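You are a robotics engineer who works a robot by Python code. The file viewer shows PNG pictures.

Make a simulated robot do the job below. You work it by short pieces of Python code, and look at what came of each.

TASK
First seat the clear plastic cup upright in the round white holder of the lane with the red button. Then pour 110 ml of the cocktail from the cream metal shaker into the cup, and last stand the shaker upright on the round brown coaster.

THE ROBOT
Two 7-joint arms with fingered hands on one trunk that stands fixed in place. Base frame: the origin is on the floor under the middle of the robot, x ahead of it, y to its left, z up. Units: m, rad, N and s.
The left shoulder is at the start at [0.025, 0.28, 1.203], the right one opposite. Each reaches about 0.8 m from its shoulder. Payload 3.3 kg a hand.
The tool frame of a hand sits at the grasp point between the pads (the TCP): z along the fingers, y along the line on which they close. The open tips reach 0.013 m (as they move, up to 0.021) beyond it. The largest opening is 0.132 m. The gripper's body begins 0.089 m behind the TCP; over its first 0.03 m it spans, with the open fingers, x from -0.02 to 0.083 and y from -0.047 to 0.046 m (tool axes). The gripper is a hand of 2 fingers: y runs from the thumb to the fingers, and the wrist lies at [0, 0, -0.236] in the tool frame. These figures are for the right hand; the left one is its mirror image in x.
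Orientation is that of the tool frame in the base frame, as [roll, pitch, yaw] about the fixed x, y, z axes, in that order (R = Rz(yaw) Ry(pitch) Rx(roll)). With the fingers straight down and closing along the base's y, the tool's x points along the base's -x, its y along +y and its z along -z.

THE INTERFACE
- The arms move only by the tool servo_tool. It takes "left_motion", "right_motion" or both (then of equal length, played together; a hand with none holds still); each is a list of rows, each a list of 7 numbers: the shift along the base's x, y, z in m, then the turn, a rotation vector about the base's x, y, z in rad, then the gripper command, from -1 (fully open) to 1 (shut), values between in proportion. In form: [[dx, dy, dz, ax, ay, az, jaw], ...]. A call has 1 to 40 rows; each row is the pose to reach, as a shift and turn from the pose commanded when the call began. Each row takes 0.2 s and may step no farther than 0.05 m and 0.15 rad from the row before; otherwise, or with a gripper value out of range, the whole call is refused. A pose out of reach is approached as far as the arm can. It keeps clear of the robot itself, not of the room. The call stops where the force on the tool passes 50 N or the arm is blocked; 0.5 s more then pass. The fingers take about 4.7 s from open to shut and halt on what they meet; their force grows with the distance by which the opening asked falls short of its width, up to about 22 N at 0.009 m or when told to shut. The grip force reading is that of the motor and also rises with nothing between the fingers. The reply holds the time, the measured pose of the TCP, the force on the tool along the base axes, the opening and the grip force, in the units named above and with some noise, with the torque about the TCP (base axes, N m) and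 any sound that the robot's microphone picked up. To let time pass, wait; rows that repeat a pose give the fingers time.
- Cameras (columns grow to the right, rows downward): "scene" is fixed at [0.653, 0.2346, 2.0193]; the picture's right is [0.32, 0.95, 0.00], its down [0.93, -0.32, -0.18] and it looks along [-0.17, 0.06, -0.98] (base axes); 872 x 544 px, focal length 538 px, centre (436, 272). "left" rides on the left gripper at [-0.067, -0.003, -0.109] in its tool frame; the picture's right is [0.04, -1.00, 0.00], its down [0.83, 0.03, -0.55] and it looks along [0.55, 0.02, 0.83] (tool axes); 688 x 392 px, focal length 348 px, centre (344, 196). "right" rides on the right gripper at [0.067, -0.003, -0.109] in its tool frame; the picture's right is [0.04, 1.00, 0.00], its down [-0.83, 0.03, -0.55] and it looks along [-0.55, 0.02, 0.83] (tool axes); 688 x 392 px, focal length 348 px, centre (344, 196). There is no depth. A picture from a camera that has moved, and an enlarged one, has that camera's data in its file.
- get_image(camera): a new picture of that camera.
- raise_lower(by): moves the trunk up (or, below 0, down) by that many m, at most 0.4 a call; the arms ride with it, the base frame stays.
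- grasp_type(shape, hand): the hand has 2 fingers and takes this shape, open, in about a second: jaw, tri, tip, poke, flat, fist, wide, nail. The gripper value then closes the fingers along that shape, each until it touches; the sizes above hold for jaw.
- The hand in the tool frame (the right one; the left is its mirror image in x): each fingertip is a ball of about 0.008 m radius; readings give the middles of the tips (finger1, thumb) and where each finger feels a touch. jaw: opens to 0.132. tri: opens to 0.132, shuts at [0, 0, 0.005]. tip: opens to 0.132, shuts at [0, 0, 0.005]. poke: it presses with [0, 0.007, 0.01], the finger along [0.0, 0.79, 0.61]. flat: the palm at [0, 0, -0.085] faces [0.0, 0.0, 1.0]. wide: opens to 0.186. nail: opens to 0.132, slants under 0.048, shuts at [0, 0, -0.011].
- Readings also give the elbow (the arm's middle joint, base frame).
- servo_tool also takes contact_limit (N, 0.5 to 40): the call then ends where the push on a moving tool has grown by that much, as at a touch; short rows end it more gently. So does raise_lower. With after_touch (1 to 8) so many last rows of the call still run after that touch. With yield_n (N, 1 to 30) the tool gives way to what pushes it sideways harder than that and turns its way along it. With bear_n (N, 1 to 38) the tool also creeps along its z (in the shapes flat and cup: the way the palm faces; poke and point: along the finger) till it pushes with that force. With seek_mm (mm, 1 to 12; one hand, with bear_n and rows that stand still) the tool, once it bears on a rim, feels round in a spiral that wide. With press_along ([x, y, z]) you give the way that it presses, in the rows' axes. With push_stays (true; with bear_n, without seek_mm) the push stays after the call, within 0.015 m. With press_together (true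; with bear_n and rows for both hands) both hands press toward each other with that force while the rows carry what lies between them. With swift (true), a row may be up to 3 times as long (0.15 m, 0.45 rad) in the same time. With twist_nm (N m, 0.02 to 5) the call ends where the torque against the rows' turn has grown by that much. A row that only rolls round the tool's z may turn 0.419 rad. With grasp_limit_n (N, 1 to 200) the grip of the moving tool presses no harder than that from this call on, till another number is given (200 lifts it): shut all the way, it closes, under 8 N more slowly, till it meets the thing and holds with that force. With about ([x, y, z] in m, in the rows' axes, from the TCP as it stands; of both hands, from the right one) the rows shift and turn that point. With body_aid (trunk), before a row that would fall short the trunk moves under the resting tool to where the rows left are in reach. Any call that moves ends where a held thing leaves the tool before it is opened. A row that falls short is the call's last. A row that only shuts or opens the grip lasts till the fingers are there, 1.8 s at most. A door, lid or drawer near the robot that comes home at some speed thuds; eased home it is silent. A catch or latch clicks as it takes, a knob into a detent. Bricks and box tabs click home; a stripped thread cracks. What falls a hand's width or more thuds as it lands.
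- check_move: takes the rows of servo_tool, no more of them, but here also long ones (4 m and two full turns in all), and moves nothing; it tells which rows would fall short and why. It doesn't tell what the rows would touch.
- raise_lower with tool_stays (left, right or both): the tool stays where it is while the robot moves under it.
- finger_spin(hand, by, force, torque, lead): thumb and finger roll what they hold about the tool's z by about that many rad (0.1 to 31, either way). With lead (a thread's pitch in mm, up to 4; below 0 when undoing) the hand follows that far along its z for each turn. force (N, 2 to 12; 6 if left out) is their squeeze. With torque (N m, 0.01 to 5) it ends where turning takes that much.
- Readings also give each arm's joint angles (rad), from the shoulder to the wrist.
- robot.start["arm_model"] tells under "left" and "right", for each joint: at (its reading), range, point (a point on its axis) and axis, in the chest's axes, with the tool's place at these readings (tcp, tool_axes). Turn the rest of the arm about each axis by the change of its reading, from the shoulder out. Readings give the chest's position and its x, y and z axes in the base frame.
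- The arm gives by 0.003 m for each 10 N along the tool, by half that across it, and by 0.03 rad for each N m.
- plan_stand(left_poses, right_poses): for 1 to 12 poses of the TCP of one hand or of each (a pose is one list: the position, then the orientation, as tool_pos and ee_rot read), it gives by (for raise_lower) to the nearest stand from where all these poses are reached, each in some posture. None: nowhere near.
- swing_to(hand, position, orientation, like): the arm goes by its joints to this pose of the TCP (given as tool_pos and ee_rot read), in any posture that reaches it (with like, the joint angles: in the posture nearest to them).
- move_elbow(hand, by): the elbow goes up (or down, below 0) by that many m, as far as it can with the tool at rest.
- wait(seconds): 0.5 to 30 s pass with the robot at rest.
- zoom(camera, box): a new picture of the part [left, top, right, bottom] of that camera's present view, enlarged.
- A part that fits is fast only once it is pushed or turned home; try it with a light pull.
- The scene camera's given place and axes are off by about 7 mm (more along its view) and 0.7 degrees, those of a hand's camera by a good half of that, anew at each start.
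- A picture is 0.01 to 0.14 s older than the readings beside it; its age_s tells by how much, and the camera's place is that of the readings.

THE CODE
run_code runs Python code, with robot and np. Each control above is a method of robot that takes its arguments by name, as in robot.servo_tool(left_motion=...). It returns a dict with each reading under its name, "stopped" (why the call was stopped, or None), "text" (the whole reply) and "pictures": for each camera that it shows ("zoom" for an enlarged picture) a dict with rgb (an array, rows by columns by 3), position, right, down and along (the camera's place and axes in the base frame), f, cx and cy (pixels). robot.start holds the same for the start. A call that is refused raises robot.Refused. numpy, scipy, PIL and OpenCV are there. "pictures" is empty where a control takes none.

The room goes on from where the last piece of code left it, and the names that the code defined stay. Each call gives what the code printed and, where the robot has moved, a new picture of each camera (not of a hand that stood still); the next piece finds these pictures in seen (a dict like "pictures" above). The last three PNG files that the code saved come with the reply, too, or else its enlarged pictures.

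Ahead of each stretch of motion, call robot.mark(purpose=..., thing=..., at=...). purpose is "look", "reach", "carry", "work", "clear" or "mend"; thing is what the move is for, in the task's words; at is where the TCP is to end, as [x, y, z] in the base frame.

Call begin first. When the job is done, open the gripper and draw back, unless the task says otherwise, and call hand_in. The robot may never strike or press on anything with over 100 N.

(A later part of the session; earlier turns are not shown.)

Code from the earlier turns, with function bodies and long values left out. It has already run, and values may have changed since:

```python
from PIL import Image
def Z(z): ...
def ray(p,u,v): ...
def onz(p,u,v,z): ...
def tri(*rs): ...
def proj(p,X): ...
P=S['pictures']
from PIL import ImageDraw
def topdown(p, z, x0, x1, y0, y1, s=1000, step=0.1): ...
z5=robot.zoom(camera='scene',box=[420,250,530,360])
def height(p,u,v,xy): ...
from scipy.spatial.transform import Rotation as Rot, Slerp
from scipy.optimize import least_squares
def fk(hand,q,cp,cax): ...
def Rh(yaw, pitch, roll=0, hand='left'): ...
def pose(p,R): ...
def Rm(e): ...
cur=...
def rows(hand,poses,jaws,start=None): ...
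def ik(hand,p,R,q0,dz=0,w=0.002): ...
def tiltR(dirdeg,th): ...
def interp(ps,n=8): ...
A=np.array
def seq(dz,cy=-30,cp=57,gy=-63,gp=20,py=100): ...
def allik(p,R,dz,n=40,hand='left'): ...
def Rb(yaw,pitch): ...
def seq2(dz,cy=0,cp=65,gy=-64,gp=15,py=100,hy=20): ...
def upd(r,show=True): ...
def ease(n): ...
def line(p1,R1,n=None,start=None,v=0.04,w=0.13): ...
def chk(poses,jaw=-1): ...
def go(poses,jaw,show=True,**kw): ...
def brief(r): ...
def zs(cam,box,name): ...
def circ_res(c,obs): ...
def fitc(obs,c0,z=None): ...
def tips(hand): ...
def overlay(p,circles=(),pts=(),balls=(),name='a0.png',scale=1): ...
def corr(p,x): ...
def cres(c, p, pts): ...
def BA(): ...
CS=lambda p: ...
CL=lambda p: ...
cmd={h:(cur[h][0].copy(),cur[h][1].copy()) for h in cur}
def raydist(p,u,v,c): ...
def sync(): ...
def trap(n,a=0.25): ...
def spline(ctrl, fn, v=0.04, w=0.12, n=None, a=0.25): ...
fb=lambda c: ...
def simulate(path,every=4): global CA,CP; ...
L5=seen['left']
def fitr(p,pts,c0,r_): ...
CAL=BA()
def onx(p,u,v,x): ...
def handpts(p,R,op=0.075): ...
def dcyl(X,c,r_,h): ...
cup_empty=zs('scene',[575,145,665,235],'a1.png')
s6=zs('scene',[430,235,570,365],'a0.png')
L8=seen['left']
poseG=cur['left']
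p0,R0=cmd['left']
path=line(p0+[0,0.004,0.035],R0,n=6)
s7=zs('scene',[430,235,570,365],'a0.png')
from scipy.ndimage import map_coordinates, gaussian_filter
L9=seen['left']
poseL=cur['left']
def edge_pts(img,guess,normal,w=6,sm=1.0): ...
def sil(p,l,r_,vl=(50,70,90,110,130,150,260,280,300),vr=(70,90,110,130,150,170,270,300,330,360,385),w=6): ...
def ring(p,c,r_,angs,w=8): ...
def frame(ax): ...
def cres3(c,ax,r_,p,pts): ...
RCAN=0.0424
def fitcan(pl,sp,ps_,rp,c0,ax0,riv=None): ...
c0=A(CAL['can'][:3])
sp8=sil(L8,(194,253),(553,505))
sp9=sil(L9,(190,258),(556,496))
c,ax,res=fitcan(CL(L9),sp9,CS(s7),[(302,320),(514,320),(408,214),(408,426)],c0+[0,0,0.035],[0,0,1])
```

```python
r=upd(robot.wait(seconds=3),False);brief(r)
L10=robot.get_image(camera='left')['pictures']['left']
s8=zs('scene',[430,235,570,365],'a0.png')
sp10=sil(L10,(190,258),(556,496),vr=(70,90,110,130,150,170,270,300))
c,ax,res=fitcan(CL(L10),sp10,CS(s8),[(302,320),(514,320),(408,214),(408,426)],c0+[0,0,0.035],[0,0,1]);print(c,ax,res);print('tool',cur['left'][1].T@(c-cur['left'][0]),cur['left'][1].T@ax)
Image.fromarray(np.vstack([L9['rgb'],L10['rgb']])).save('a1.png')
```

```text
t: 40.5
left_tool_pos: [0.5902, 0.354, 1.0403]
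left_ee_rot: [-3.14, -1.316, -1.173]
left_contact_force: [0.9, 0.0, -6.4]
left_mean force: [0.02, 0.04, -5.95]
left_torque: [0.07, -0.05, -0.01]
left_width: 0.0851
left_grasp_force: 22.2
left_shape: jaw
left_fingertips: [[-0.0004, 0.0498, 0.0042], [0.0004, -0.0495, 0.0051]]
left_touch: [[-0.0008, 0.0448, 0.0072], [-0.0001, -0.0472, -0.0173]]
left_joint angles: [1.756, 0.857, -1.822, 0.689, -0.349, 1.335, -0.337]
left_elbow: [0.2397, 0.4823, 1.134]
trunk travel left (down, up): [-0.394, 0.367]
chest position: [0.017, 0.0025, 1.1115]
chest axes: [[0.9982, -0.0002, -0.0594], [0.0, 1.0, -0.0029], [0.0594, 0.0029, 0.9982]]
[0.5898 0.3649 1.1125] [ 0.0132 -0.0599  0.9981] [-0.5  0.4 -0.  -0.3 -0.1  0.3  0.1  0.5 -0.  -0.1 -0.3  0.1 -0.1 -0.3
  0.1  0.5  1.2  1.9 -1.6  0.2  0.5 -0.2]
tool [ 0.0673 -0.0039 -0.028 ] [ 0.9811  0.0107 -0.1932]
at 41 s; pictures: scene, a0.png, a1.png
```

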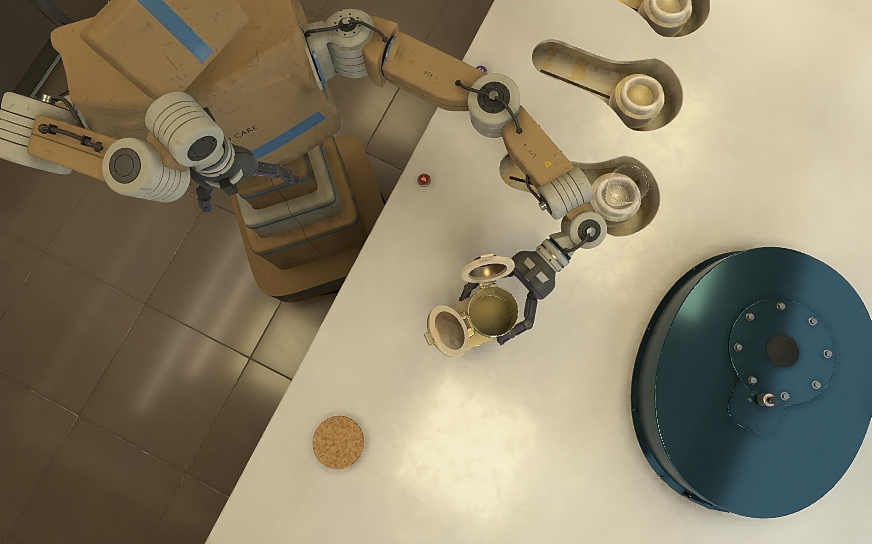

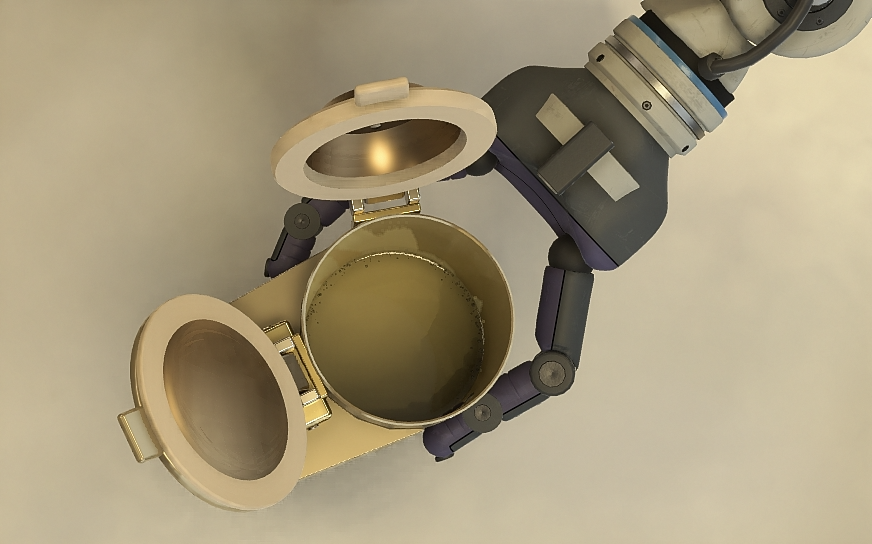

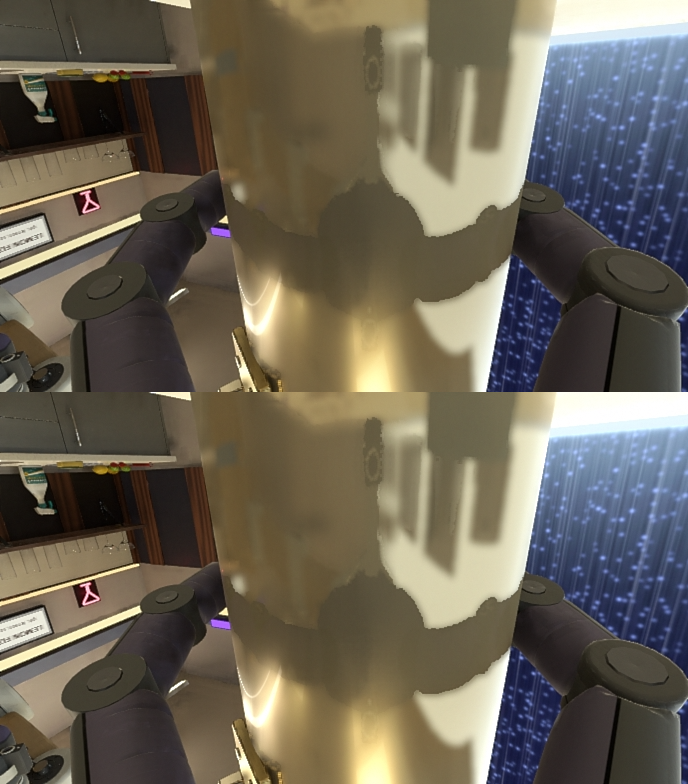

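```python
# contents from the liquid's ring in the first picture
pz=CS(Z(z5));cc=CAL['can']
gry=gaussian_filter(pz['rgb'].astype(float).mean(2),0.8)
def ringscore(z,r_,a0=75,a1=215):
    a=np.radians(np.arange(a0,a1,1.0));uv=proj(pz,np.stack([cc[0]+r_*np.cos(a),cc[1]+r_*np.sin(a),np.full_like(a,z)],-1))
    return map_coordinates(gry,[uv[:,1]-.5,uv[:,0]-.5],order=1).mean()
for r_ in (0.040,0.0405,0.041,0.0415):
    zz=np.arange(0.93,0.99,0.001);sc=A([ringscore(z,r_)-0.5*(ringscore(z,r_-0.001)+ringscore(z,r_+0.001)) for z in zz]);print(r_,zz[sc.argmax()],sc.max())
print('rim',[(round(r_,4),round(ringscore(cc[2],r_,0,360))) for r_ in np.arange(0.0395,0.0435,0.00025)])
def vcap(th,r_=0.041,L=0.155):
    s=np.linspace(0,L,400);d=np.clip(s/np.tan(np.radians(th)),0,2*r_)
    return np.trapezoid(r_*r_*np.arccos(1-d/r_)-(r_-d)*np.sqrt(2*r_*d-d*d),s)*1e6
print([(t,round(vcap(t))) for t in range(70,88)])
# cup as seated
pe=CS(cup_empty)
print('cup rim',least_squares(lambda k:cres(A([k[0],k[1],0.989,k[2]]),pe,[(365,235),(611,237),(487,117),(492,351)]),[0.42,0.72,0.04],x_scale=0.01).x)
print('base edge',[np.round(onz(CS(P['scene']),u,v,0.921)[:2],3) for u,v in [(631,400),(640,335),(665,293),(700,263),(735,250)]])
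# tilt in hand from the liquid ring and the lid tab
ps8=CS(s8)
lr=least_squares(lambda k:cres(A([k[0],k[1],0.988,0.041]),ps8,[(395,252),(440,267),(472,300),(483,345),(345,266),(316,300),(470,388)]),[0.59,0.37],x_scale=0.01).x
rr=least_squares(lambda k:cres(A([k[0],k[1],1.1125,k[2]]),ps8,[(302,320),(514,320),(408,214),(408,426)]),[0.59,0.37,0.04],x_scale=0.01).x
print(lr,rr,(rr[:2]-lr)/0.125)
```

```text
0.04 0.9530000000000001 23.592617566232306
0.0405 0.9500000000000001 24.362652811606964
0.041 0.9460000000000001 25.177002338969103
0.0415 0.9430000000000001 24.192116222383802
rim [(np.float64(0.0395), 76), (np.float64(0.0398), 76), (np.float64(0.04), 76), (np.float64(0.0402), 77), (np.float64(0.0405), 80), (np.float64(0.0408), 85), (np.float64(0.041), 91), (np.float64(0.0412), 97), (np.float64(0.0415), 105), (np.float64(0.0418), 114), (np.float64(0.042), 127), (np.float64(0.0422), 140), (np.float64(0.0425), 149), (np.float64(0.0428), 149), (np.float64(0.043), 143), (np.float64(0.0433), 135)]
[(70, 265), (71, 246), (72, 229), (73, 211), (74, 194), (75, 177), (76, 160), (77, 144), (78, 129), (79, 113), (80, 99), (81, 85), (82, 72), (83, 59), (84, 47), (85, 36), (86, 26), (87, 17)]
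cup rim [0.4251 0.7248 0.0409]
base edge [array([0.83, 0.59]), array([0.717, 0.656]), array([0.653, 0.738]), array([0.618, 0.832]), array([0.616, 0.913])]
[0.5882 0.3709] [0.5893 0.3629 0.0428] [ 0.0085 -0.0639]
at 41 s; pictures: none, as the robot has not moved
```

```python
AXT=A([0.981,0.009,-0.193]);AXT/=np.linalg.norm(AXT);CT=A([0.0672,-0.0035,-0.027])
CUPC=A([0.425,0.7255]);RIMZ=0.989
def Rpour(phi,th):
    # can axis tilted by th toward heading phi; the thumb side (-y of the tool) is the low side
    l=A([0,-1.,0]);l-=AXT*np.dot(l,AXT);l/=np.linalg.norm(l)
    Bt=np.stack([l,np.cross(AXT,l),AXT],1)
    return tiltR(phi,th)@Rot.from_euler('z',phi,degrees=True).as_matrix()@Bt.T,CT+l*RCAN
def pourpose(th,h,back=0.009,phi=184):
    R,lip=Rpour(phi,th);d=A([np.cos(np.radians(phi)),np.sin(np.radians(phi))])
    return np.r_[CUPC-back*d,RIMZ+h]-R@lip,R
def shakerpts(p,R):
    l=A([0,-1.,0]);l-=AXT*np.dot(l,AXT);l/=np.linalg.norm(l);f=np.cross(l,AXT)
    if f[2]<0:f=-f
    pts=[CT-s*AXT+RCAN*(np.cos(a)*l+np.sin(a)*f) for s in np.linspace(0,0.157,17) for a in np.linspace(0,6.28,25)]
    a=np.radians(17);u=np.cos(a)*f-np.sin(a)*l;w=np.sin(a)*f+np.cos(a)*l
    pts+=[CT-s*AXT+0.09*u+k*0.037*w for s in (0.035,0.157) for k in (1,-1)]
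    pts+=[CT+0.045*AXT+0.085*u+k*0.045*w for k in (1,-1)]+[CT+0.1*AXT+0.12*u]
    return A(pts)@R.T+p
def clear(path):
    for i,(p,R) in enumerate(path):
        sp=shakerpts(p,R);hp=handpts(p,R,0.05)
        print(i,'tilt',round(np.degrees(np.arccos((R@AXT)[2])),1),'cup',round(min(dcyl(X,np.r_[CUPC,0.901],0.0414,0.089) for X in sp),3),round(min(dcyl(X,np.r_[CUPC,0.901],0.0414,0.089)-r_ for X,r_ in hp),3),'counter',round(sp[:,2].min()-0.921,3),round(min(X[2]-r_ for X,r_ in hp)-0.921,3),'base',round(np.linalg.norm(sp[:,:2]-[0.905,0.875],axis=1).min()-0.295,3))
fp=lambda c:(A(c[:3]),Rpour(c[3],c[4])[0])
sync();p0,R0=cmd['left']
phi0=np.degrees(np.arctan2(-R0[1,1],-R0[0,1]));print(phi0)
pe_,Re_=pourpose(62,0.036,0.016);print(pe_,pourpose(76,0.02)[0],pourpose(86,0.016)[0])
path=spline([[*p0,phi0,0],[0.585,0.44,1.05,62,0],[0.565,0.60,1.055,128,0],[0.545,0.715,1.06,174,20],[0.53,0.752,1.05,184,46],[*pe_,184,62]],fp,v=0.035,w=0.115,a=0.15)
dR=Rot.from_matrix(R0@fp([0,0,0,phi0,0])[1].T).as_rotvec()
path=[(p,Rot.from_rotvec(dR*max(0,1-(i+1)/8)).as_matrix()@R) for i,(p,R) in enumerate(path)]
print(len(path));simulate(path+[pourpose(76,0.02),pourpose(87,0.016)],4);clear(path[::3]+[path[-1],pourpose(76,0.02),pourpose(87,0.016)])
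chk(path[::2]+[pourpose(76,0.02),pourpose(88,0.016)],1)
```

```text
22.880356851555597
[0.5245 0.746  1.0327] [0.5131 0.7452 1.037 ] [0.507  0.7448 1.0465]
38
0 [0.59  0.354 1.04 ] [ 1.74  0.84 -1.82  0.64 -0.33  1.36 -0.33] 0.0 elb [0.249 0.48  1.127] wr [0.5   0.565 1.098]
4 [0.588 0.383 1.043] [ 1.68  1.11 -1.63  1.06 -0.35  0.97 -0.28] 0.0 elb [0.19  0.529 1.117] wr [0.453 0.57  1.094]
8 [0.584 0.437 1.048] [ 1.59  1.39 -1.54  1.52 -0.21  0.39 -0.08] 0.0 elb [0.115 0.562 1.109] wr [0.384 0.555 1.093]
12 [0.578 0.493 1.051] [ 1.59  1.5  -1.53  1.79 -0.2  -0.17  0.05] 0.0 elb [0.083 0.569 1.11 ] wr [0.348 0.52  1.097]
16 [0.571 0.549 1.054] [ 1.6   1.46 -1.52  1.89 -0.29 -0.69  0.22] 0.0 elb [0.094 0.567 1.111] wr [0.348 0.484 1.099]
20 [0.563 0.606 1.056] [ 1.61  1.3  -1.44  1.78 -0.59 -1.11  0.55] 0.0 elb [0.139 0.554 1.112] wr [0.383 0.46  1.101]
24 [0.554 0.662 1.057] [ 1.49  1.08 -1.21  1.46 -0.83 -1.39  0.81] 0.0 elb [0.194 0.526 1.099] wr [0.438 0.461 1.102]
28 [0.542 0.714 1.056] [ 1.54  0.94 -1.3   1.09 -0.6  -1.49  0.91] 0.0 elb [0.228 0.5   1.101] wr [0.489 0.487 1.097]
32 [0.53  0.745 1.045] [ 1.53  0.88 -1.41  0.9  -0.31 -1.48  1.14] 0.0 elb [0.24  0.488 1.094] wr [0.506 0.512 1.075]
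36 [0.525 0.746 1.033] [ 1.48  0.91 -1.46  0.95 -0.17 -1.5   1.32] 0.0 elb [0.233 0.494 1.084] wr [0.5   0.512 1.054]
39 [0.506 0.745 1.048] [ 1.49  1.02 -1.59  1.14  0.08 -1.57  1.61] 0.0 elb [0.209 0.514 1.086] wr [0.477 0.51  1.05 ]
0 tilt 3.1 cup 0.305 0.119 counter 0.029 0.06 base 0.257
1 tilt 1.8 cup 0.291 0.105 counter 0.033 0.058 base 0.246
2 tilt 0.4 cup 0.256 0.102 counter 0.038 0.059 base 0.221
3 tilt 0.2 cup 0.22 0.124 counter 0.042 0.061 base 0.195
4 tilt 0.6 cup 0.184 0.152 counter 0.044 0.064 base 0.147
5 tilt 1.5 cup 0.149 0.129 counter 0.045 0.066 base 0.1
6 tilt 3.3 cup 0.117 0.105 counter 0.045 0.067 base 0.064
7 tilt 6.5 cup 0.089 0.086 counter 0.044 0.069 base 0.032
8 tilt 12.3 cup 0.068 0.068 counter 0.042 0.071 base 0.026
9 tilt 22.0 cup 0.055 0.05 counter 0.039 0.073 base -0.001
10 tilt 36.6 cup 0.046 0.03 counter 0.035 0.074 base -0.013
11 tilt 54.0 cup 0.031 0.015 counter 0.031 0.062 base -0.01
12 tilt 61.8 cup 0.019 0.018 counter 0.03 0.049 base -0.006
13 tilt 62.0 cup 0.019 0.018 counter 0.03 0.049 base -0.006
14 tilt 76.0 cup 0.011 0.019 counter 0.05 0.046 base 0.01
15 tilt 87.0 cup 0.013 0.023 counter 0.076 0.053 base 0.026
every row is in reach
left fingertips at the last pose, as now bent (base frame): [[0.507, 0.749, 1.1], [0.504, 0.749, 1.0]]
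at 41 s; pictures: scene
```

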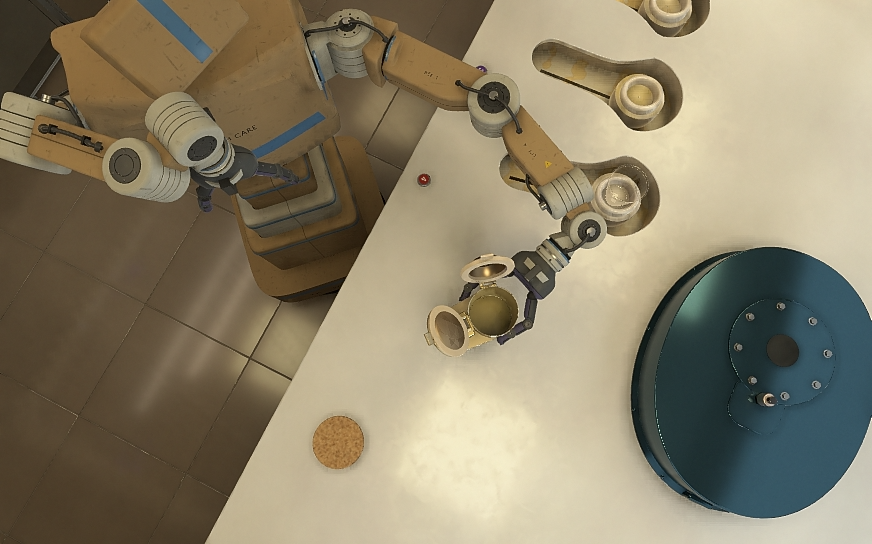

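```python
bp=[onz(CS(P['scene']),u,v,0.924)[:2] for u,v in [(631,400),(640,335),(665,293),(700,263),(640,455),(665,487),(690,503)]]
print([np.round(onz(CL(L5),u,v,0.921)[:2],3) for u,v in [(55,236),(80,213),(130,204),(300,208),(400,228),(415,240)]])
sb=least_squares(lambda k:np.linalg.norm(A(bp)-k[:2],axis=1)-k[2],[0.9,0.87,0.29]);print(sb.x,sb.fun)
BC,BR=sb.x[:2],sb.x[2]
PHI=172
def pp(th,h,back=0.009): return pourpose(th,h,back,PHI)
def clear(path):
    for i,(p,R) in enumerate(path):
        sp=shakerpts(p,R);hp=handpts(p,R,0.05)
        print(i,'tilt',round(np.degrees(np.arccos((R@AXT)[2])),1),'cup',round(min(dcyl(X,np.r_[CUPC,0.901],0.0414,0.089) for X in sp),3),round(min(dcyl(X,np.r_[CUPC,0.901],0.0414,0.089)-r_ for X,r_ in hp),3),'counter',round(sp[:,2].min()-0.921,3),round(min(X[2]-r_ for X,r_ in hp)-0.921,3),'base',round(np.linalg.norm(sp[:,:2]-BC,axis=1).min()-BR,3))
pe_,Re_=pp(64,0.036,0.014);print(pe_)
path=spline([[*p0,phi0,0],[0.58,0.44,1.05,60,0],[0.545,0.59,1.058,124,0],[0.525,0.69,1.066,163,20],[0.522,0.727,1.06,PHI,46],[*pe_,PHI,64]],fp,v=0.035,w=0.112,a=0.15)
path=[(p,Rot.from_rotvec(dR*max(0,1-(i+1)/8)).as_matrix()@R) for i,(p,R) in enumerate(path)]
print(len(path));clear(path[::3]+[path[-1],pp(76,0.02),pp(87,0.016)])
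chk(path[::2]+[pp(76,0.02),pp(88,0.016)],1)
```

```text
[array([0.935, 0.578]), array([0.829, 0.589]), array([0.767, 0.624]), array([0.656, 0.77 ]), array([0.621, 0.907]), array([0.637, 0.962])]
[0.9054 0.8597 0.2837] [-0.0024 -0.0052 -0.0033  0.0048  0.0115  0.0039 -0.0093]
[0.5242 0.7252 1.0357]
37
0 tilt 3.1 cup 0.305 0.119 counter 0.029 0.06 base 0.255
1 tilt 1.8 cup 0.289 0.105 counter 0.033 0.059 base 0.245
2 tilt 0.4 cup 0.253 0.101 counter 0.039 0.059 base 0.221
3 tilt 0.2 cup 0.215 0.123 counter 0.043 0.062 base 0.198
4 tilt 0.7 cup 0.178 0.152 counter 0.045 0.065 base 0.153
5 tilt 1.7 cup 0.142 0.124 counter 0.047 0.068 base 0.111
6 tilt 3.7 cup 0.109 0.101 counter 0.048 0.07 base 0.079
7 tilt 7.7 cup 0.079 0.082 counter 0.048 0.073 base 0.054
8 tilt 15.2 cup 0.057 0.06 counter 0.047 0.077 base 0.05
9 tilt 27.6 cup 0.046 0.044 counter 0.044 0.081 base 0.022
10 tilt 44.3 cup 0.04 0.023 counter 0.041 0.082 base 0.005
11 tilt 60.1 cup 0.026 0.014 counter 0.037 0.058 base 0.001
12 tilt 64.0 cup 0.019 0.018 counter 0.035 0.051 base 0.001
13 tilt 64.0 cup 0.019 0.018 counter 0.035 0.051 base 0.001
14 tilt 76.0 cup 0.011 0.019 counter 0.05 0.046 base 0.014
15 tilt 87.0 cup 0.013 0.023 counter 0.076 0.053 base 0.024
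every row is in reach
left fingertips at the last pose, as now bent (base frame): [[0.51, 0.732, 1.1], [0.508, 0.732, 1.0]]
at 41 s; pictures: scene
```

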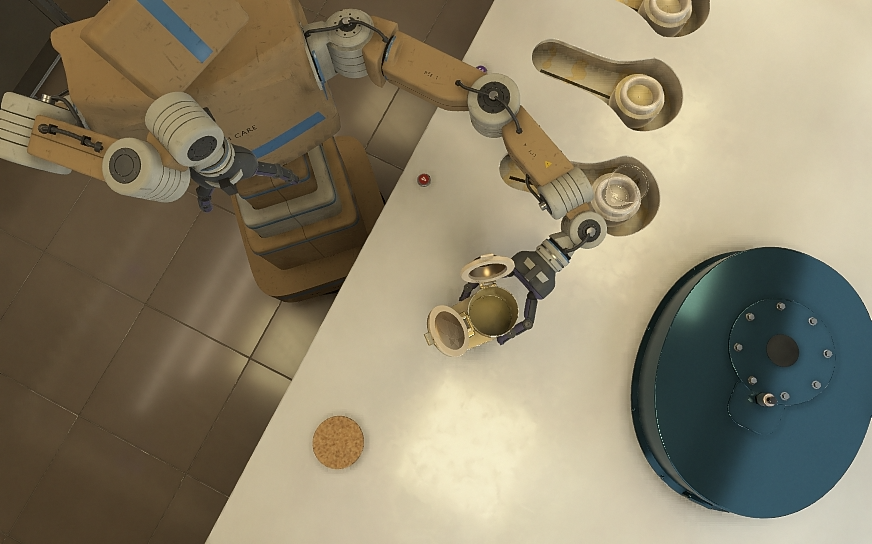

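```python
from scipy.interpolate import splprep,splev
ol=A([[0.935,0.575],[0.83,0.589],[0.767,0.622],[0.717,0.656],[0.653,0.738],[0.618,0.832],[0.616,0.913],[0.635,0.965]])
OL=A(splev(np.linspace(0,1,200),splprep(ol.T,s=1e-5)[0])).T
print('top',height(CL(L5),300,287,[0.662,0.775]))
def dbase(X):
    d=np.linalg.norm(X[:,None,:2]-OL[None],axis=2);i=d.argmin(1);dd=d.min(1)
    dd=np.where(np.linalg.norm(X[:,:2]-BC,axis=1)<np.linalg.norm(OL[i]-BC,axis=1),0,dd)
    return np.hypot(dd,np.maximum(X[:,2]-1.02,0)).min()
def carrypath(PHI):
    pe_,Re_=pourpose(64,0.036,0.014,PHI);d=A([np.cos(np.radians(PHI)),np.sin(np.radians(PHI))])
    path=spline([[*p0,phi0,0],[0.58,0.44,1.05,58,0],[0.545,0.58,1.058,PHI-50,0],[pe_[0],pe_[1]-0.04,1.068,PHI-9,20],[pe_[0]-0.002,pe_[1]-0.002,1.064,PHI,46],[*pe_,PHI,64]],fp,v=0.035,w=0.11,a=0.15)
    return [(p,Rot.from_rotvec(dR*max(0,1-(i+1)/8)).as_matrix()@R) for i,(p,R) in enumerate(path)]
for PHI in (172,165,160,150):
    path=carrypath(PHI)
    print(PHI,len(path),[round(float(dbase(shakerpts(*q))),3) for q in path[-12:]+[pp(76,0.02),pp(86,0.016)]])
# what the scene camera would see of the liquid ring
ims=[]
for PHI in (172,162):
    im=Image.fromarray(cup_empty['rgb']).copy();d=ImageDraw.Draw(im);q=pp(83,0.018)
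    for u,v in proj(CS(cup_empty),shakerpts(*q)): d.ellipse([u-2,v-2,u+2,v+2],fill=(255,0,0))
    for X,r_ in handpts(*q,0.05):
        u,v=proj(CS(cup_empty),X)[0];k=r_*3000;d.ellipse([u-k,v-k,u+k,v+k],outline=(0,0,255))
    a=np.linspace(0,6.28,60)
    for u,v in proj(CS(cup_empty),np.stack([CUPC[0]+0.032*np.cos(a),CUPC[1]+0.032*np.sin(a),0*a+0.942],-1)): d.ellipse([u-2,v-2,u+2,v+2],fill=(0,255,0))
    im.save(f'a{len(ims)}.png');ims.append(im)
```

```text
top [0.6605 0.7771 1.0084]
172 38 [0.044, 0.034, 0.025, 0.019, 0.017, 0.02, 0.024, 0.026, 0.022, 0.02, 0.019, 0.019, 0.019, 0.022]
165 36 [0.06, 0.049, 0.039, 0.03, 0.025, 0.024, 0.026, 0.027, 0.022, 0.02, 0.019, 0.019, 0.019, 0.022]
160 35 [0.07, 0.06, 0.05, 0.04, 0.034, 0.031, 0.031, 0.029, 0.025, 0.023, 0.022, 0.022, 0.022, 0.024]
150 33 [0.079, 0.075, 0.07, 0.065, 0.058, 0.053, 0.047, 0.041, 0.038, 0.036, 0.035, 0.035, 0.035, 0.036]
at 41 s; pictures: a0.png, a1.png
```

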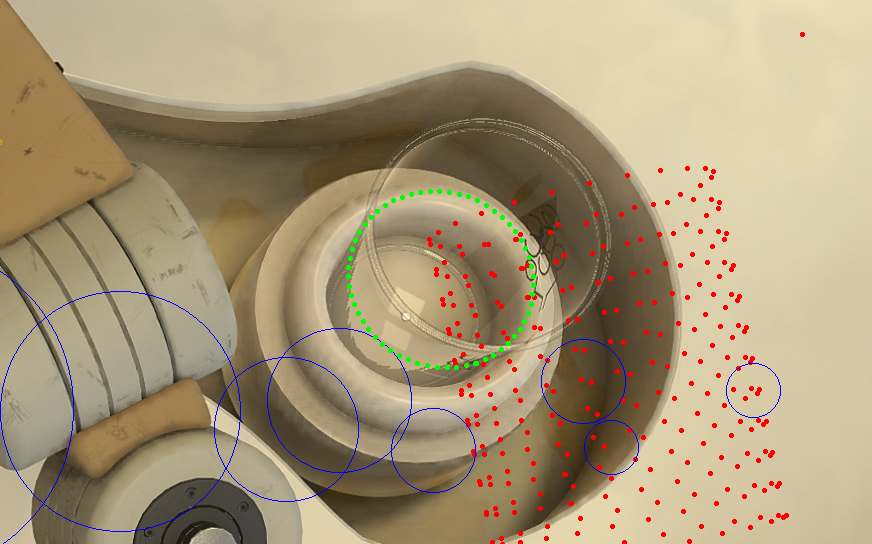

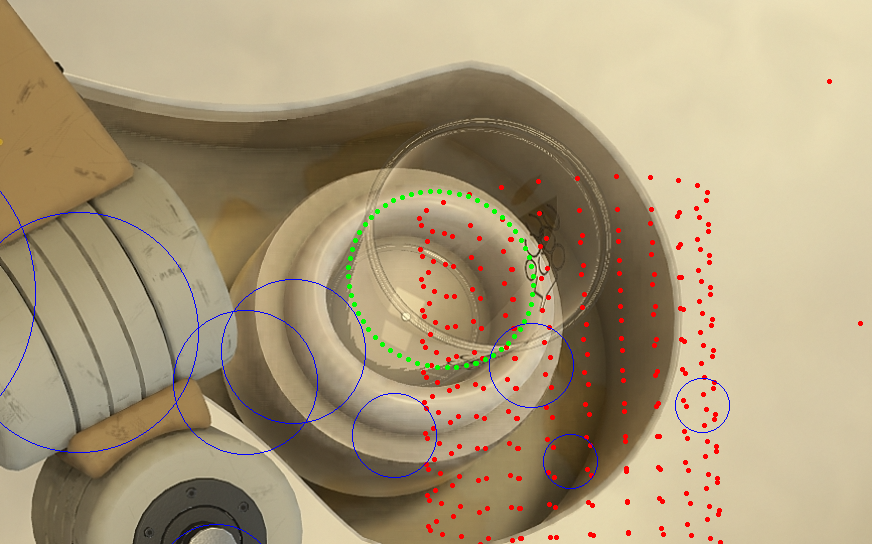

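```python
PHI=172
path=carrypath(PHI)
robot.mark(purpose='carry',thing='cream metal shaker',at=[float(a) for a in path[-1][0]])
if chk(path,1):
    r=go(path,1)
    s9=Z(robot.zoom(camera='scene',box=[560,110,740,290]))
    overlay(CS(s9),pts=shakerpts(*cur['left'])[list(range(25))+list(range(400,432))],name='a0.png')
```

```text
every row is in reach
left fingertips at the last pose, as now bent (base frame): [[0.547, 0.727, 1.081], [0.504, 0.732, 0.991]]
t: 48.3
left_tool_pos: [0.5226, 0.7224, 1.037]
left_ee_rot: [1.67, -0.437, 2.779]
left_contact_force: [-0.4, 0.1, -5.9]
left_torque: [-0.09, 0.05, -0.01]
left_width: 0.0827
left_grasp_force: 21.6
left_shape: jaw
left_fingertips: [[0.0005, 0.0485, 0.0052], [-0.0003, -0.0509, 0.0046]]
left_touch: [[-0.0008, 0.0435, 0.0058], [0.0, -0.0469, -0.0011]]
left_joint angles: [1.527, 1.117, -1.492, 1.347, -0.45, -1.468, 1.595]
left_elbow: [0.1843, 0.5303, 1.0977]
left joints allow a turn about the tool's z of: [5.76, -5.585]
trunk travel left (down, up): [-0.394, 0.367]
chest position: [0.016, 0.005, 1.1122]
chest axes: [[0.9983, -0.0002, -0.0587], [0.0, 1.0, -0.0035], [0.0587, 0.0035, 0.9983]]
at 48 s; pictures: scene, left, a0.png
```

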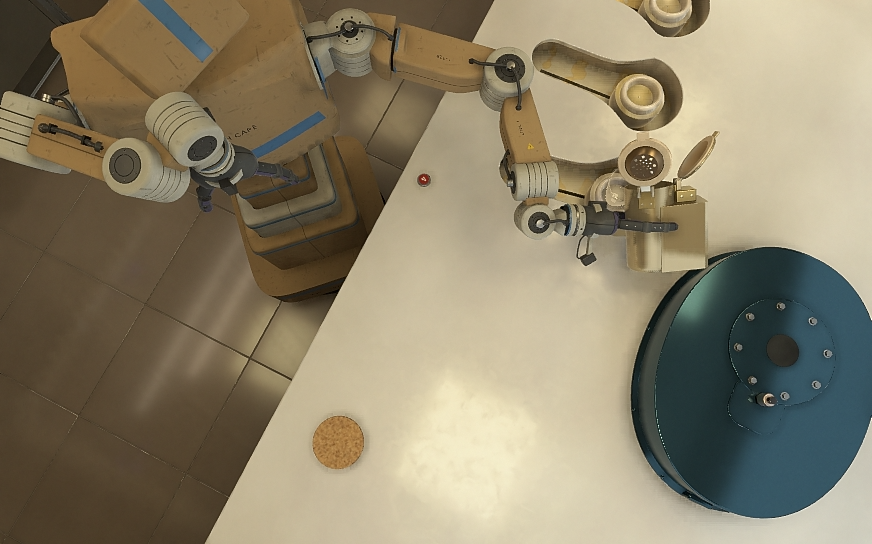

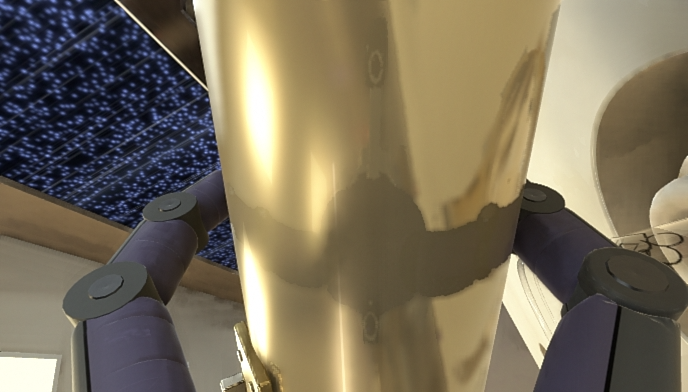

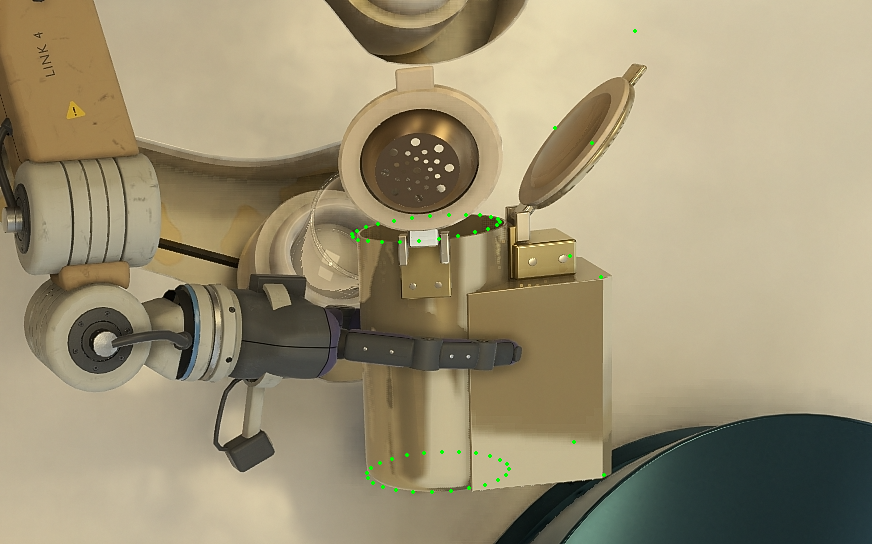

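```python
robot.mark(purpose='work',thing='cocktail from the cream metal shaker',at=[float(a) for a in pp(84,0.018)[0]])
r=upd(robot.wait(seconds=4),False);brief(r);W0=r['left_mean force']
L11=robot.get_image(camera='left')['pictures']['left']
s10=zs('scene',[585,160,725,280],'a0.png')
s11=zs('scene',[575,145,665,235],'a1.png')
l11=zs('left',[490,170,688,392],'a2.png')
```

```text
t: 52.3
left_tool_pos: [0.5226, 0.7226, 1.037]
left_ee_rot: [1.671, -0.439, 2.777]
left_contact_force: [-0.1, -0.5, -6.3]
left_mean force: [0.04, 0.04, -5.96]
left_torque: [-0.03, 0.06, 0.0]
left_width: 0.0827
left_grasp_force: 21.8
left_shape: jaw
left_fingertips: [[0.0005, 0.0485, 0.0052], [-0.0003, -0.0509, 0.0046]]
left_touch: [[0.0001, 0.0437, 0.0049], [-0.0003, -0.0456, -0.0012]]
left_joint angles: [1.527, 1.117, -1.491, 1.347, -0.452, -1.468, 1.595]
left_elbow: [0.1843, 0.5303, 1.0977]
trunk travel left (down, up): [-0.394, 0.367]
chest position: [0.016, 0.005, 1.1122]
chest axes: [[0.9983, -0.0002, -0.0586], [0.0, 1.0, -0.0035], [0.0586, 0.0035, 0.9983]]
at 52 s; pictures: scene, a0.png, a1.png, a2.png
```

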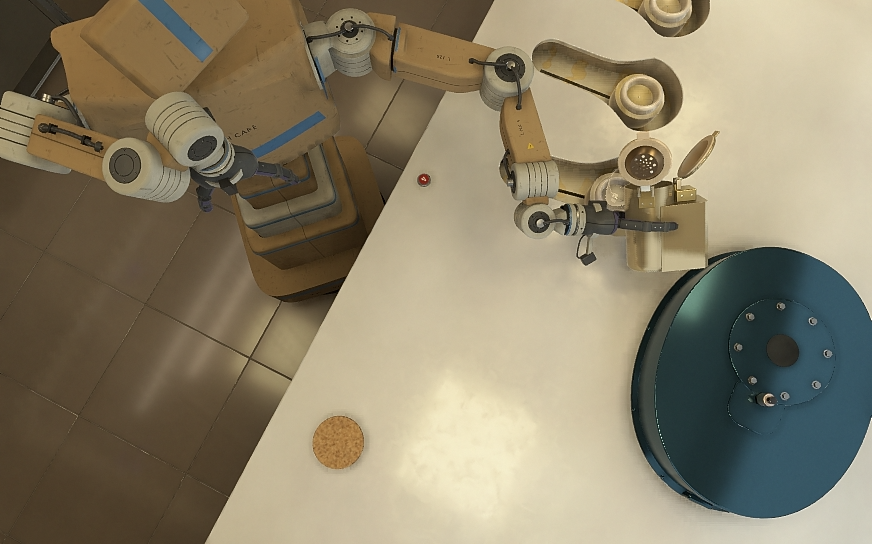

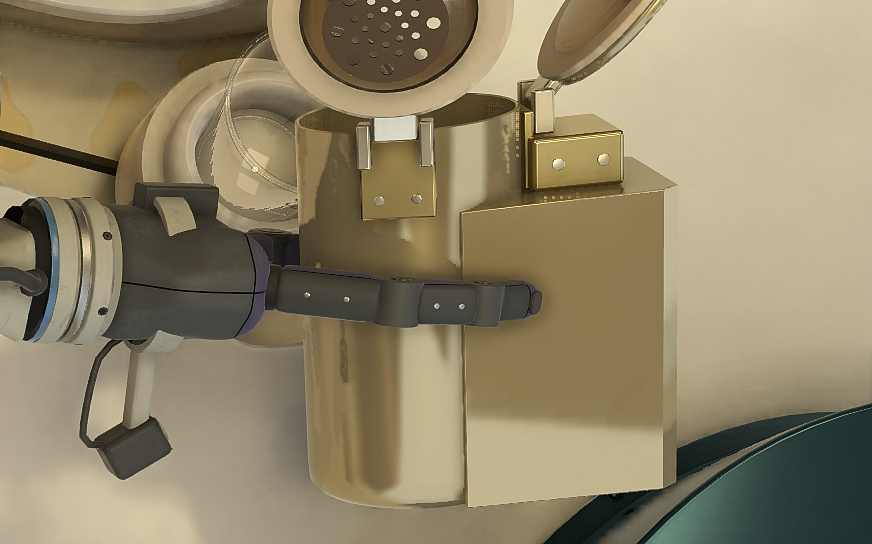

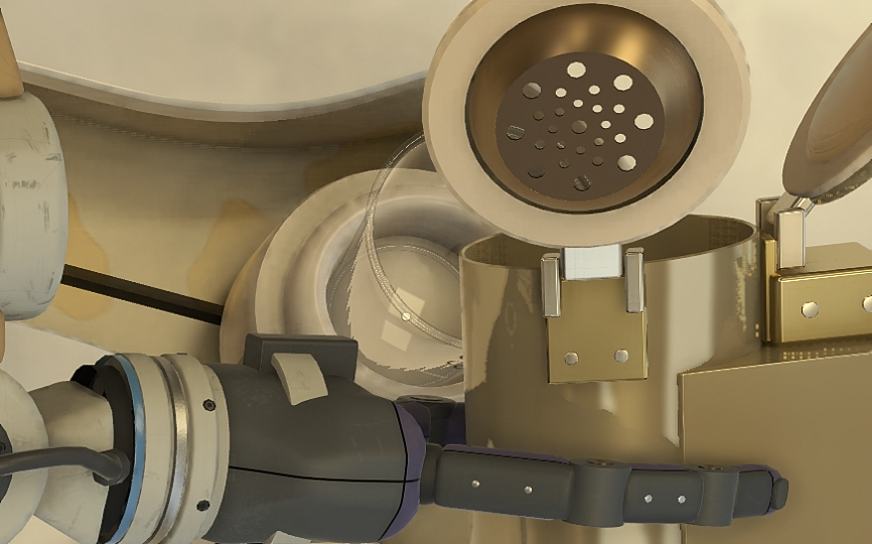

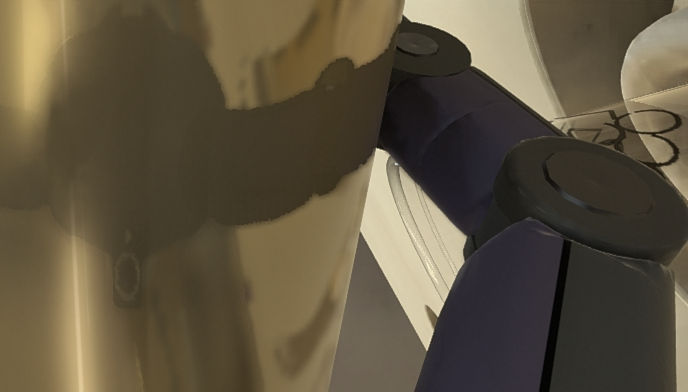

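```python
sp11=sil(L11,(193,262),(560,491),vl=(10,30,50,110,130,150,240,260,290),vr=(30,50,70,90,110,130,150,170,270,300,340,380))
tp,tR=cur['left']
def fitcan2(pl,sp,ps_,rp,bp_,ssil,c0,ax0):
    ax0,e1,e2=frame(ax0)
    def un(x):
        ax=ax0+x[3]*e1+x[4]*e2;return x[:3],ax/np.linalg.norm(ax)
    def f(x):
        c,ax=un(x);r=[]
        for cam,pts,sg in ((pl,sp,0.0003),(ps_,ssil,0.001)):
            for u,v in pts:
                o,d=ray(cam,u,v);n=np.cross(d,ax);n/=np.linalg.norm(n);r.append((abs(np.dot(o-c,n))-RCAN)/sg)
        _,a1,a2=frame(ax);th=np.linspace(0,2*np.pi,2000)
        for cen,pts in ((c,rp),(c-0.157*ax,bp_)):
            uv=proj(ps_,cen+RCAN*(np.outer(np.cos(th),a1)+np.outer(np.sin(th),a2)))
            for q in pts:
                i=np.linalg.norm(uv[1:-1]-q,axis=1).argmin()+1;t=uv[i+1]-uv[i-1];t/=np.linalg.norm(t)
                r.append(((q[0]-uv[i,0])*t[1]-(q[1]-uv[i,1])*t[0])/2.5)
        return A(r)
    s=least_squares(f,np.r_[c0,0,0],x_scale=0.01,loss='soft_l1');c,ax=un(s.x)
    return c,ax,np.round(s.fun,1)
c,ax,res=fitcan2(CL(L11),sp11,CS(s10),[(295,121),(340,133),(460,124),(500,116),(519,105),(480,93),(320,108)],[(340,497),(400,505),(455,504)],[(298,180),(305,380),(308,460)],tp+tR@CT,tR@AXT)
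print(c,ax,res);print('tool',tR.T@(c-tp),tR.T@ax,'tilt',np.degrees(np.arccos(ax[2])))
dn=A([0,0,-1.])+ax*ax[2];dn/=np.linalg.norm(dn);print('lip',c+RCAN*dn)
overlay(CL(l11),[[*CUPC,0.989,0.0412]],name='a0.png')
```

```text
[0.455  0.7212 1.0644] [-0.8823  0.1476  0.447 ] [ 0.1 -0.3  0.   0.2 -0.2  0.3  0.6  0.1  0.2  0.1 -0.  -0.1 -0.2 -0.2
  0.2  0.1  0.   7.6  0.2 -0.   0.4 -1.4 -0.9 -0.7  1.1 -0.3 -0.4 -1.
 -2.1 -0.4  0.   1.8  1.2  0.1]
tool [ 0.0684 -0.0044 -0.0252] [ 0.9837  0.014  -0.179 ] tilt 63.450366787910596
lip [0.4363 0.7243 1.0265]
at 52 s; pictures: a0.png
```

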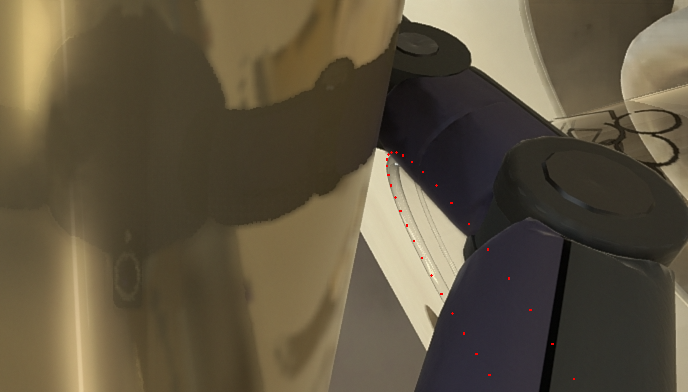

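```python
CT=tR.T@(c-tp);AXT=tR.T@ax;PHI=171
def tilt(): return float(np.degrees(np.arccos((cur['left'][1]@AXT)[2])))
def lip():
    p,R=cur['left'];ax=R@AXT;dn=A([0,0,-1.])+ax*ax[2];return p+R@CT+RCAN*dn/np.linalg.norm(dn)
sync()
ths=[64.2,65.6,67.4,69.2,70.8,72.2,73.3,74.2,74.9,75.5,76.0,76.5,77.0,77.4,77.8,78.2,78.5,78.8,79.0]
path=[pp(t,np.interp(t,[63.5,75,79],[0.0375,0.022,0.020]),np.interp(t,[63.5,75],[0.011,0.009])) for t in ths]
r=go(path+[path[-1]]*10,1);print('tilt',tilt(),'lip',lip())
c1=zs('scene',[575,145,665,235],'a0.png')
l12=zs('left',[560,130,688,290],'a1.png')
```

```text
t: 58.7
left_tool_pos: [0.5163, 0.7255, 1.0425]
left_ee_rot: [1.6, -0.172, 2.808]
left_contact_force: [-0.1, -0.7, -5.5]
left_mean force: [0.0, 0.01, -5.85]
left_torque: [-0.11, 0.07, -0.02]
left_width: 0.0822
left_grasp_force: 22.5
left_shape: jaw
left_fingertips: [[0.0005, 0.0485, 0.0052], [-0.0002, -0.0515, 0.0043]]
left_touch: [[-0.0001, 0.0439, 0.0056], [-0.0001, -0.0463, -0.0019]]
left_joint angles: [1.583, 1.154, -1.658, 1.401, -0.23, -1.485, 1.758]
left_elbow: [0.1746, 0.534, 1.1039]
left joints allow a turn about the tool's z of: [6.109, -5.236]
trunk travel left (down, up): [-0.394, 0.367]
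chest position: [0.0159, 0.0051, 1.1122]
chest axes: [[0.9983, -0.0002, -0.0586], [0.0, 1.0, -0.0035], [0.0586, 0.0035, 0.9983]]
tilt 79.20243877699497 lip [0.4359 0.7251 1.009 ]
at 59 s; pictures: scene, left, a0.png, a1.png
```

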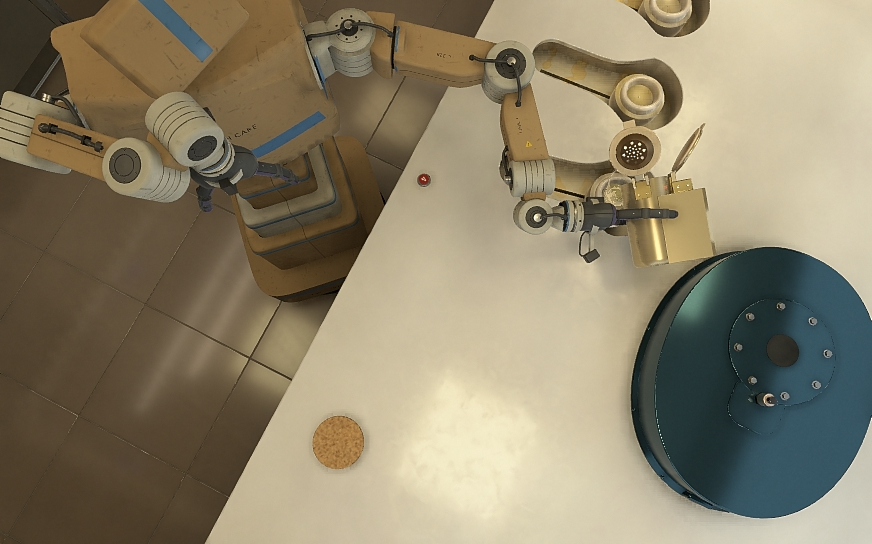

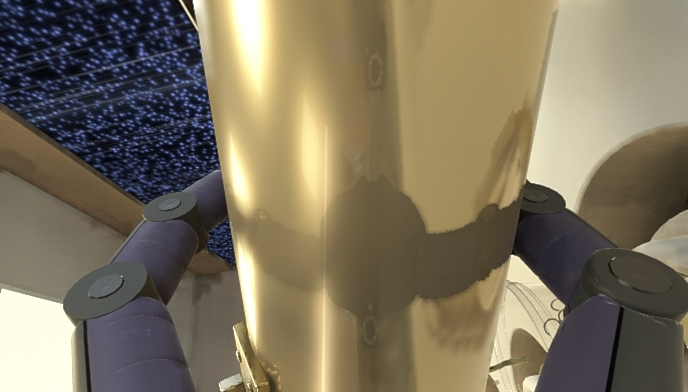

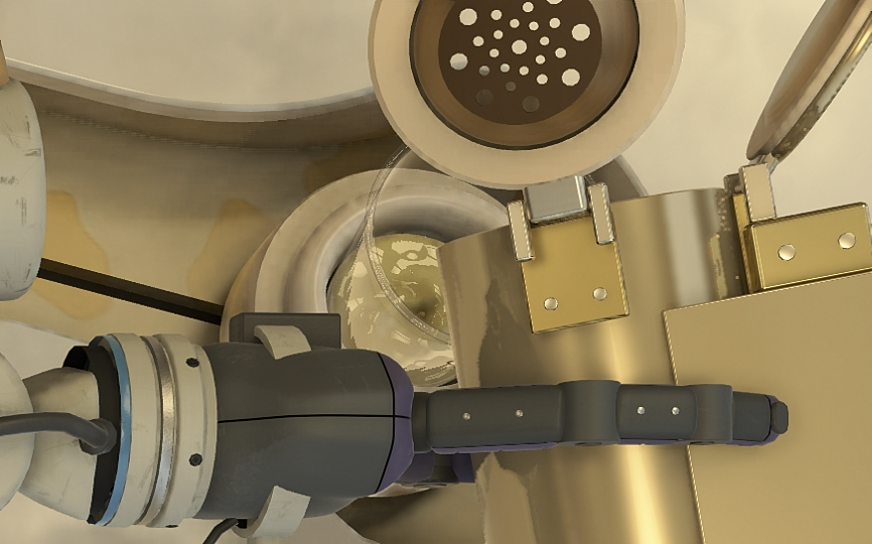

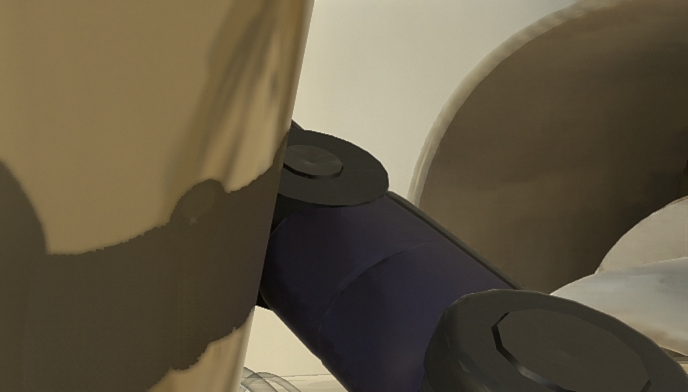

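```python
pe=CS(cup_empty)
cb=least_squares(lambda k:cres(A([k[0],k[1],0.9015,0.0275]),pe,[(400,244),(440,256),(479,315),(345,268),(465,280)]),[0.42,0.72],x_scale=0.01);print(cb.x,cb.fun*pe['f'])
CB=np.r_[cb.x,0.9015];CRm=A([0.4251,0.7248,0.989])
def rin(h): return 0.0267+0.128*h
def vol(h,h0=0.0015): return np.pi/3*(h-h0)*(rin(h0)**2+rin(h0)*rin(h)+rin(h)**2)*1e6
hs=np.linspace(0.0015,0.088,400)
def ringV(V):
    h=np.interp(V,vol(hs),hs);return [*(CB+(CRm-CB)*h/0.0875),rin(h)]
def levelpic(p,Vs,name,box=(300,160,500,330),k=5):
    im=Image.fromarray(p['rgb']).crop(box).resize(((box[2]-box[0])*k,(box[3]-box[1])*k),Image.BICUBIC);d=ImageDraw.Draw(im)
    for V in Vs:
        c=ringV(V);a=np.radians(np.arange(100,300,6))
        uv=(proj(CS(p),np.stack([c[0]+c[3]*np.cos(a),c[1]+c[3]*np.sin(a),0*a+c[2]],-1))-box[:2])*k
        for u,v in uv: d.ellipse([u-1,v-1,u+1,v+1],fill=(255,0,0))
        d.text(tuple(uv[8]),str(V),fill=(0,0,255))
    im.save(name)
levelpic(c1,(0,20,40,60,80,110),'a0.png')
c2=Z(robot.zoom(camera='scene',box=[575,145,665,235]));levelpic(c2,(0,20,40,60,80,110),'a1.png')
l12=zs('left',[470,260,600,392],'a2.png')
```

```text
[0.4257 0.7254] [ 0.8039  0.2191 -0.2055 -0.8496 -0.6705]
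at 62 s; pictures: a0.png, a1.png, a2.png
```

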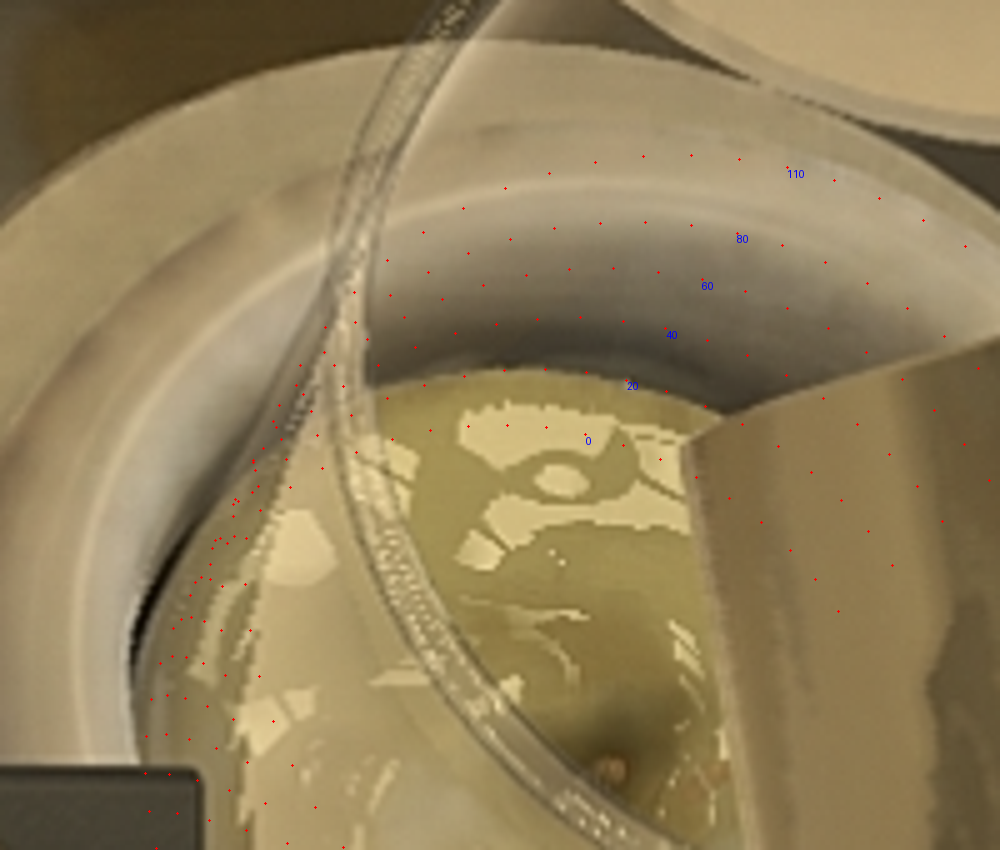

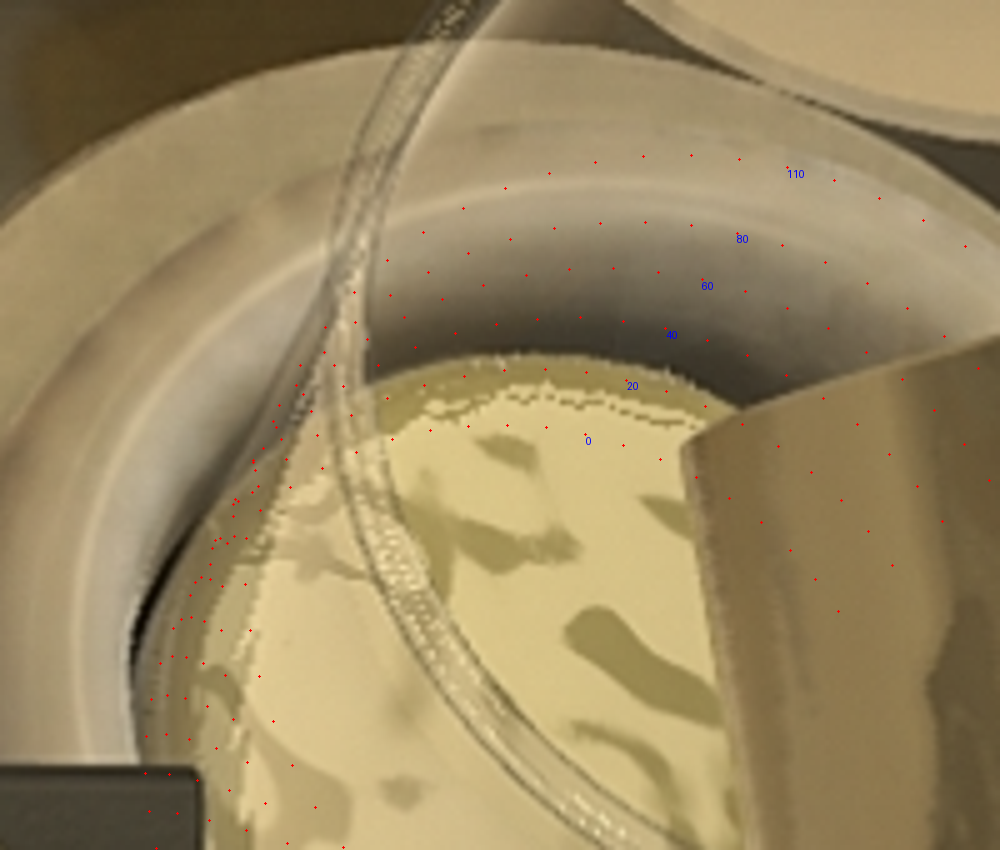

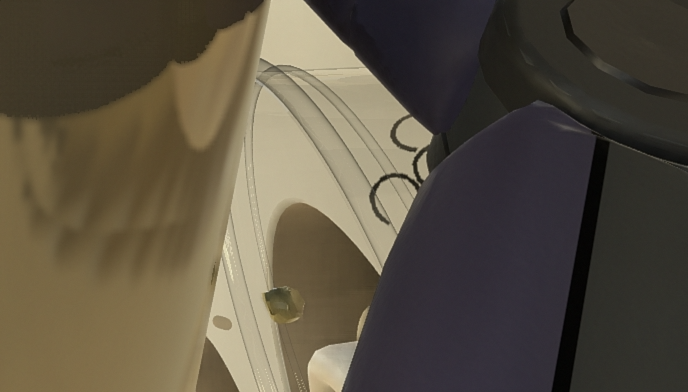

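```python
Lp=CL(seen['left']) if 'left' in seen else CL(r['pictures']['left'])
print('lip px',proj(CL(l12),lip()))
def ony(p,u,v,y):
    o,d=ray(p,u,v);return o+d*(y-o[1])/d[1]
print('drop',ony(CL(l12),285,304,0.724),'spot on counter',onz(CL(l12),222,323,0.921))
overlay(CL(l12),[[*CUPC,0.989,0.0412]],name='a0.png')
```

```text
lip px [[164.3631 324.0172]]
drop [0.4374 0.724  0.9934] spot on counter [0.1596 1.0205 0.921 ]
at 62 s; pictures: a0.png
```

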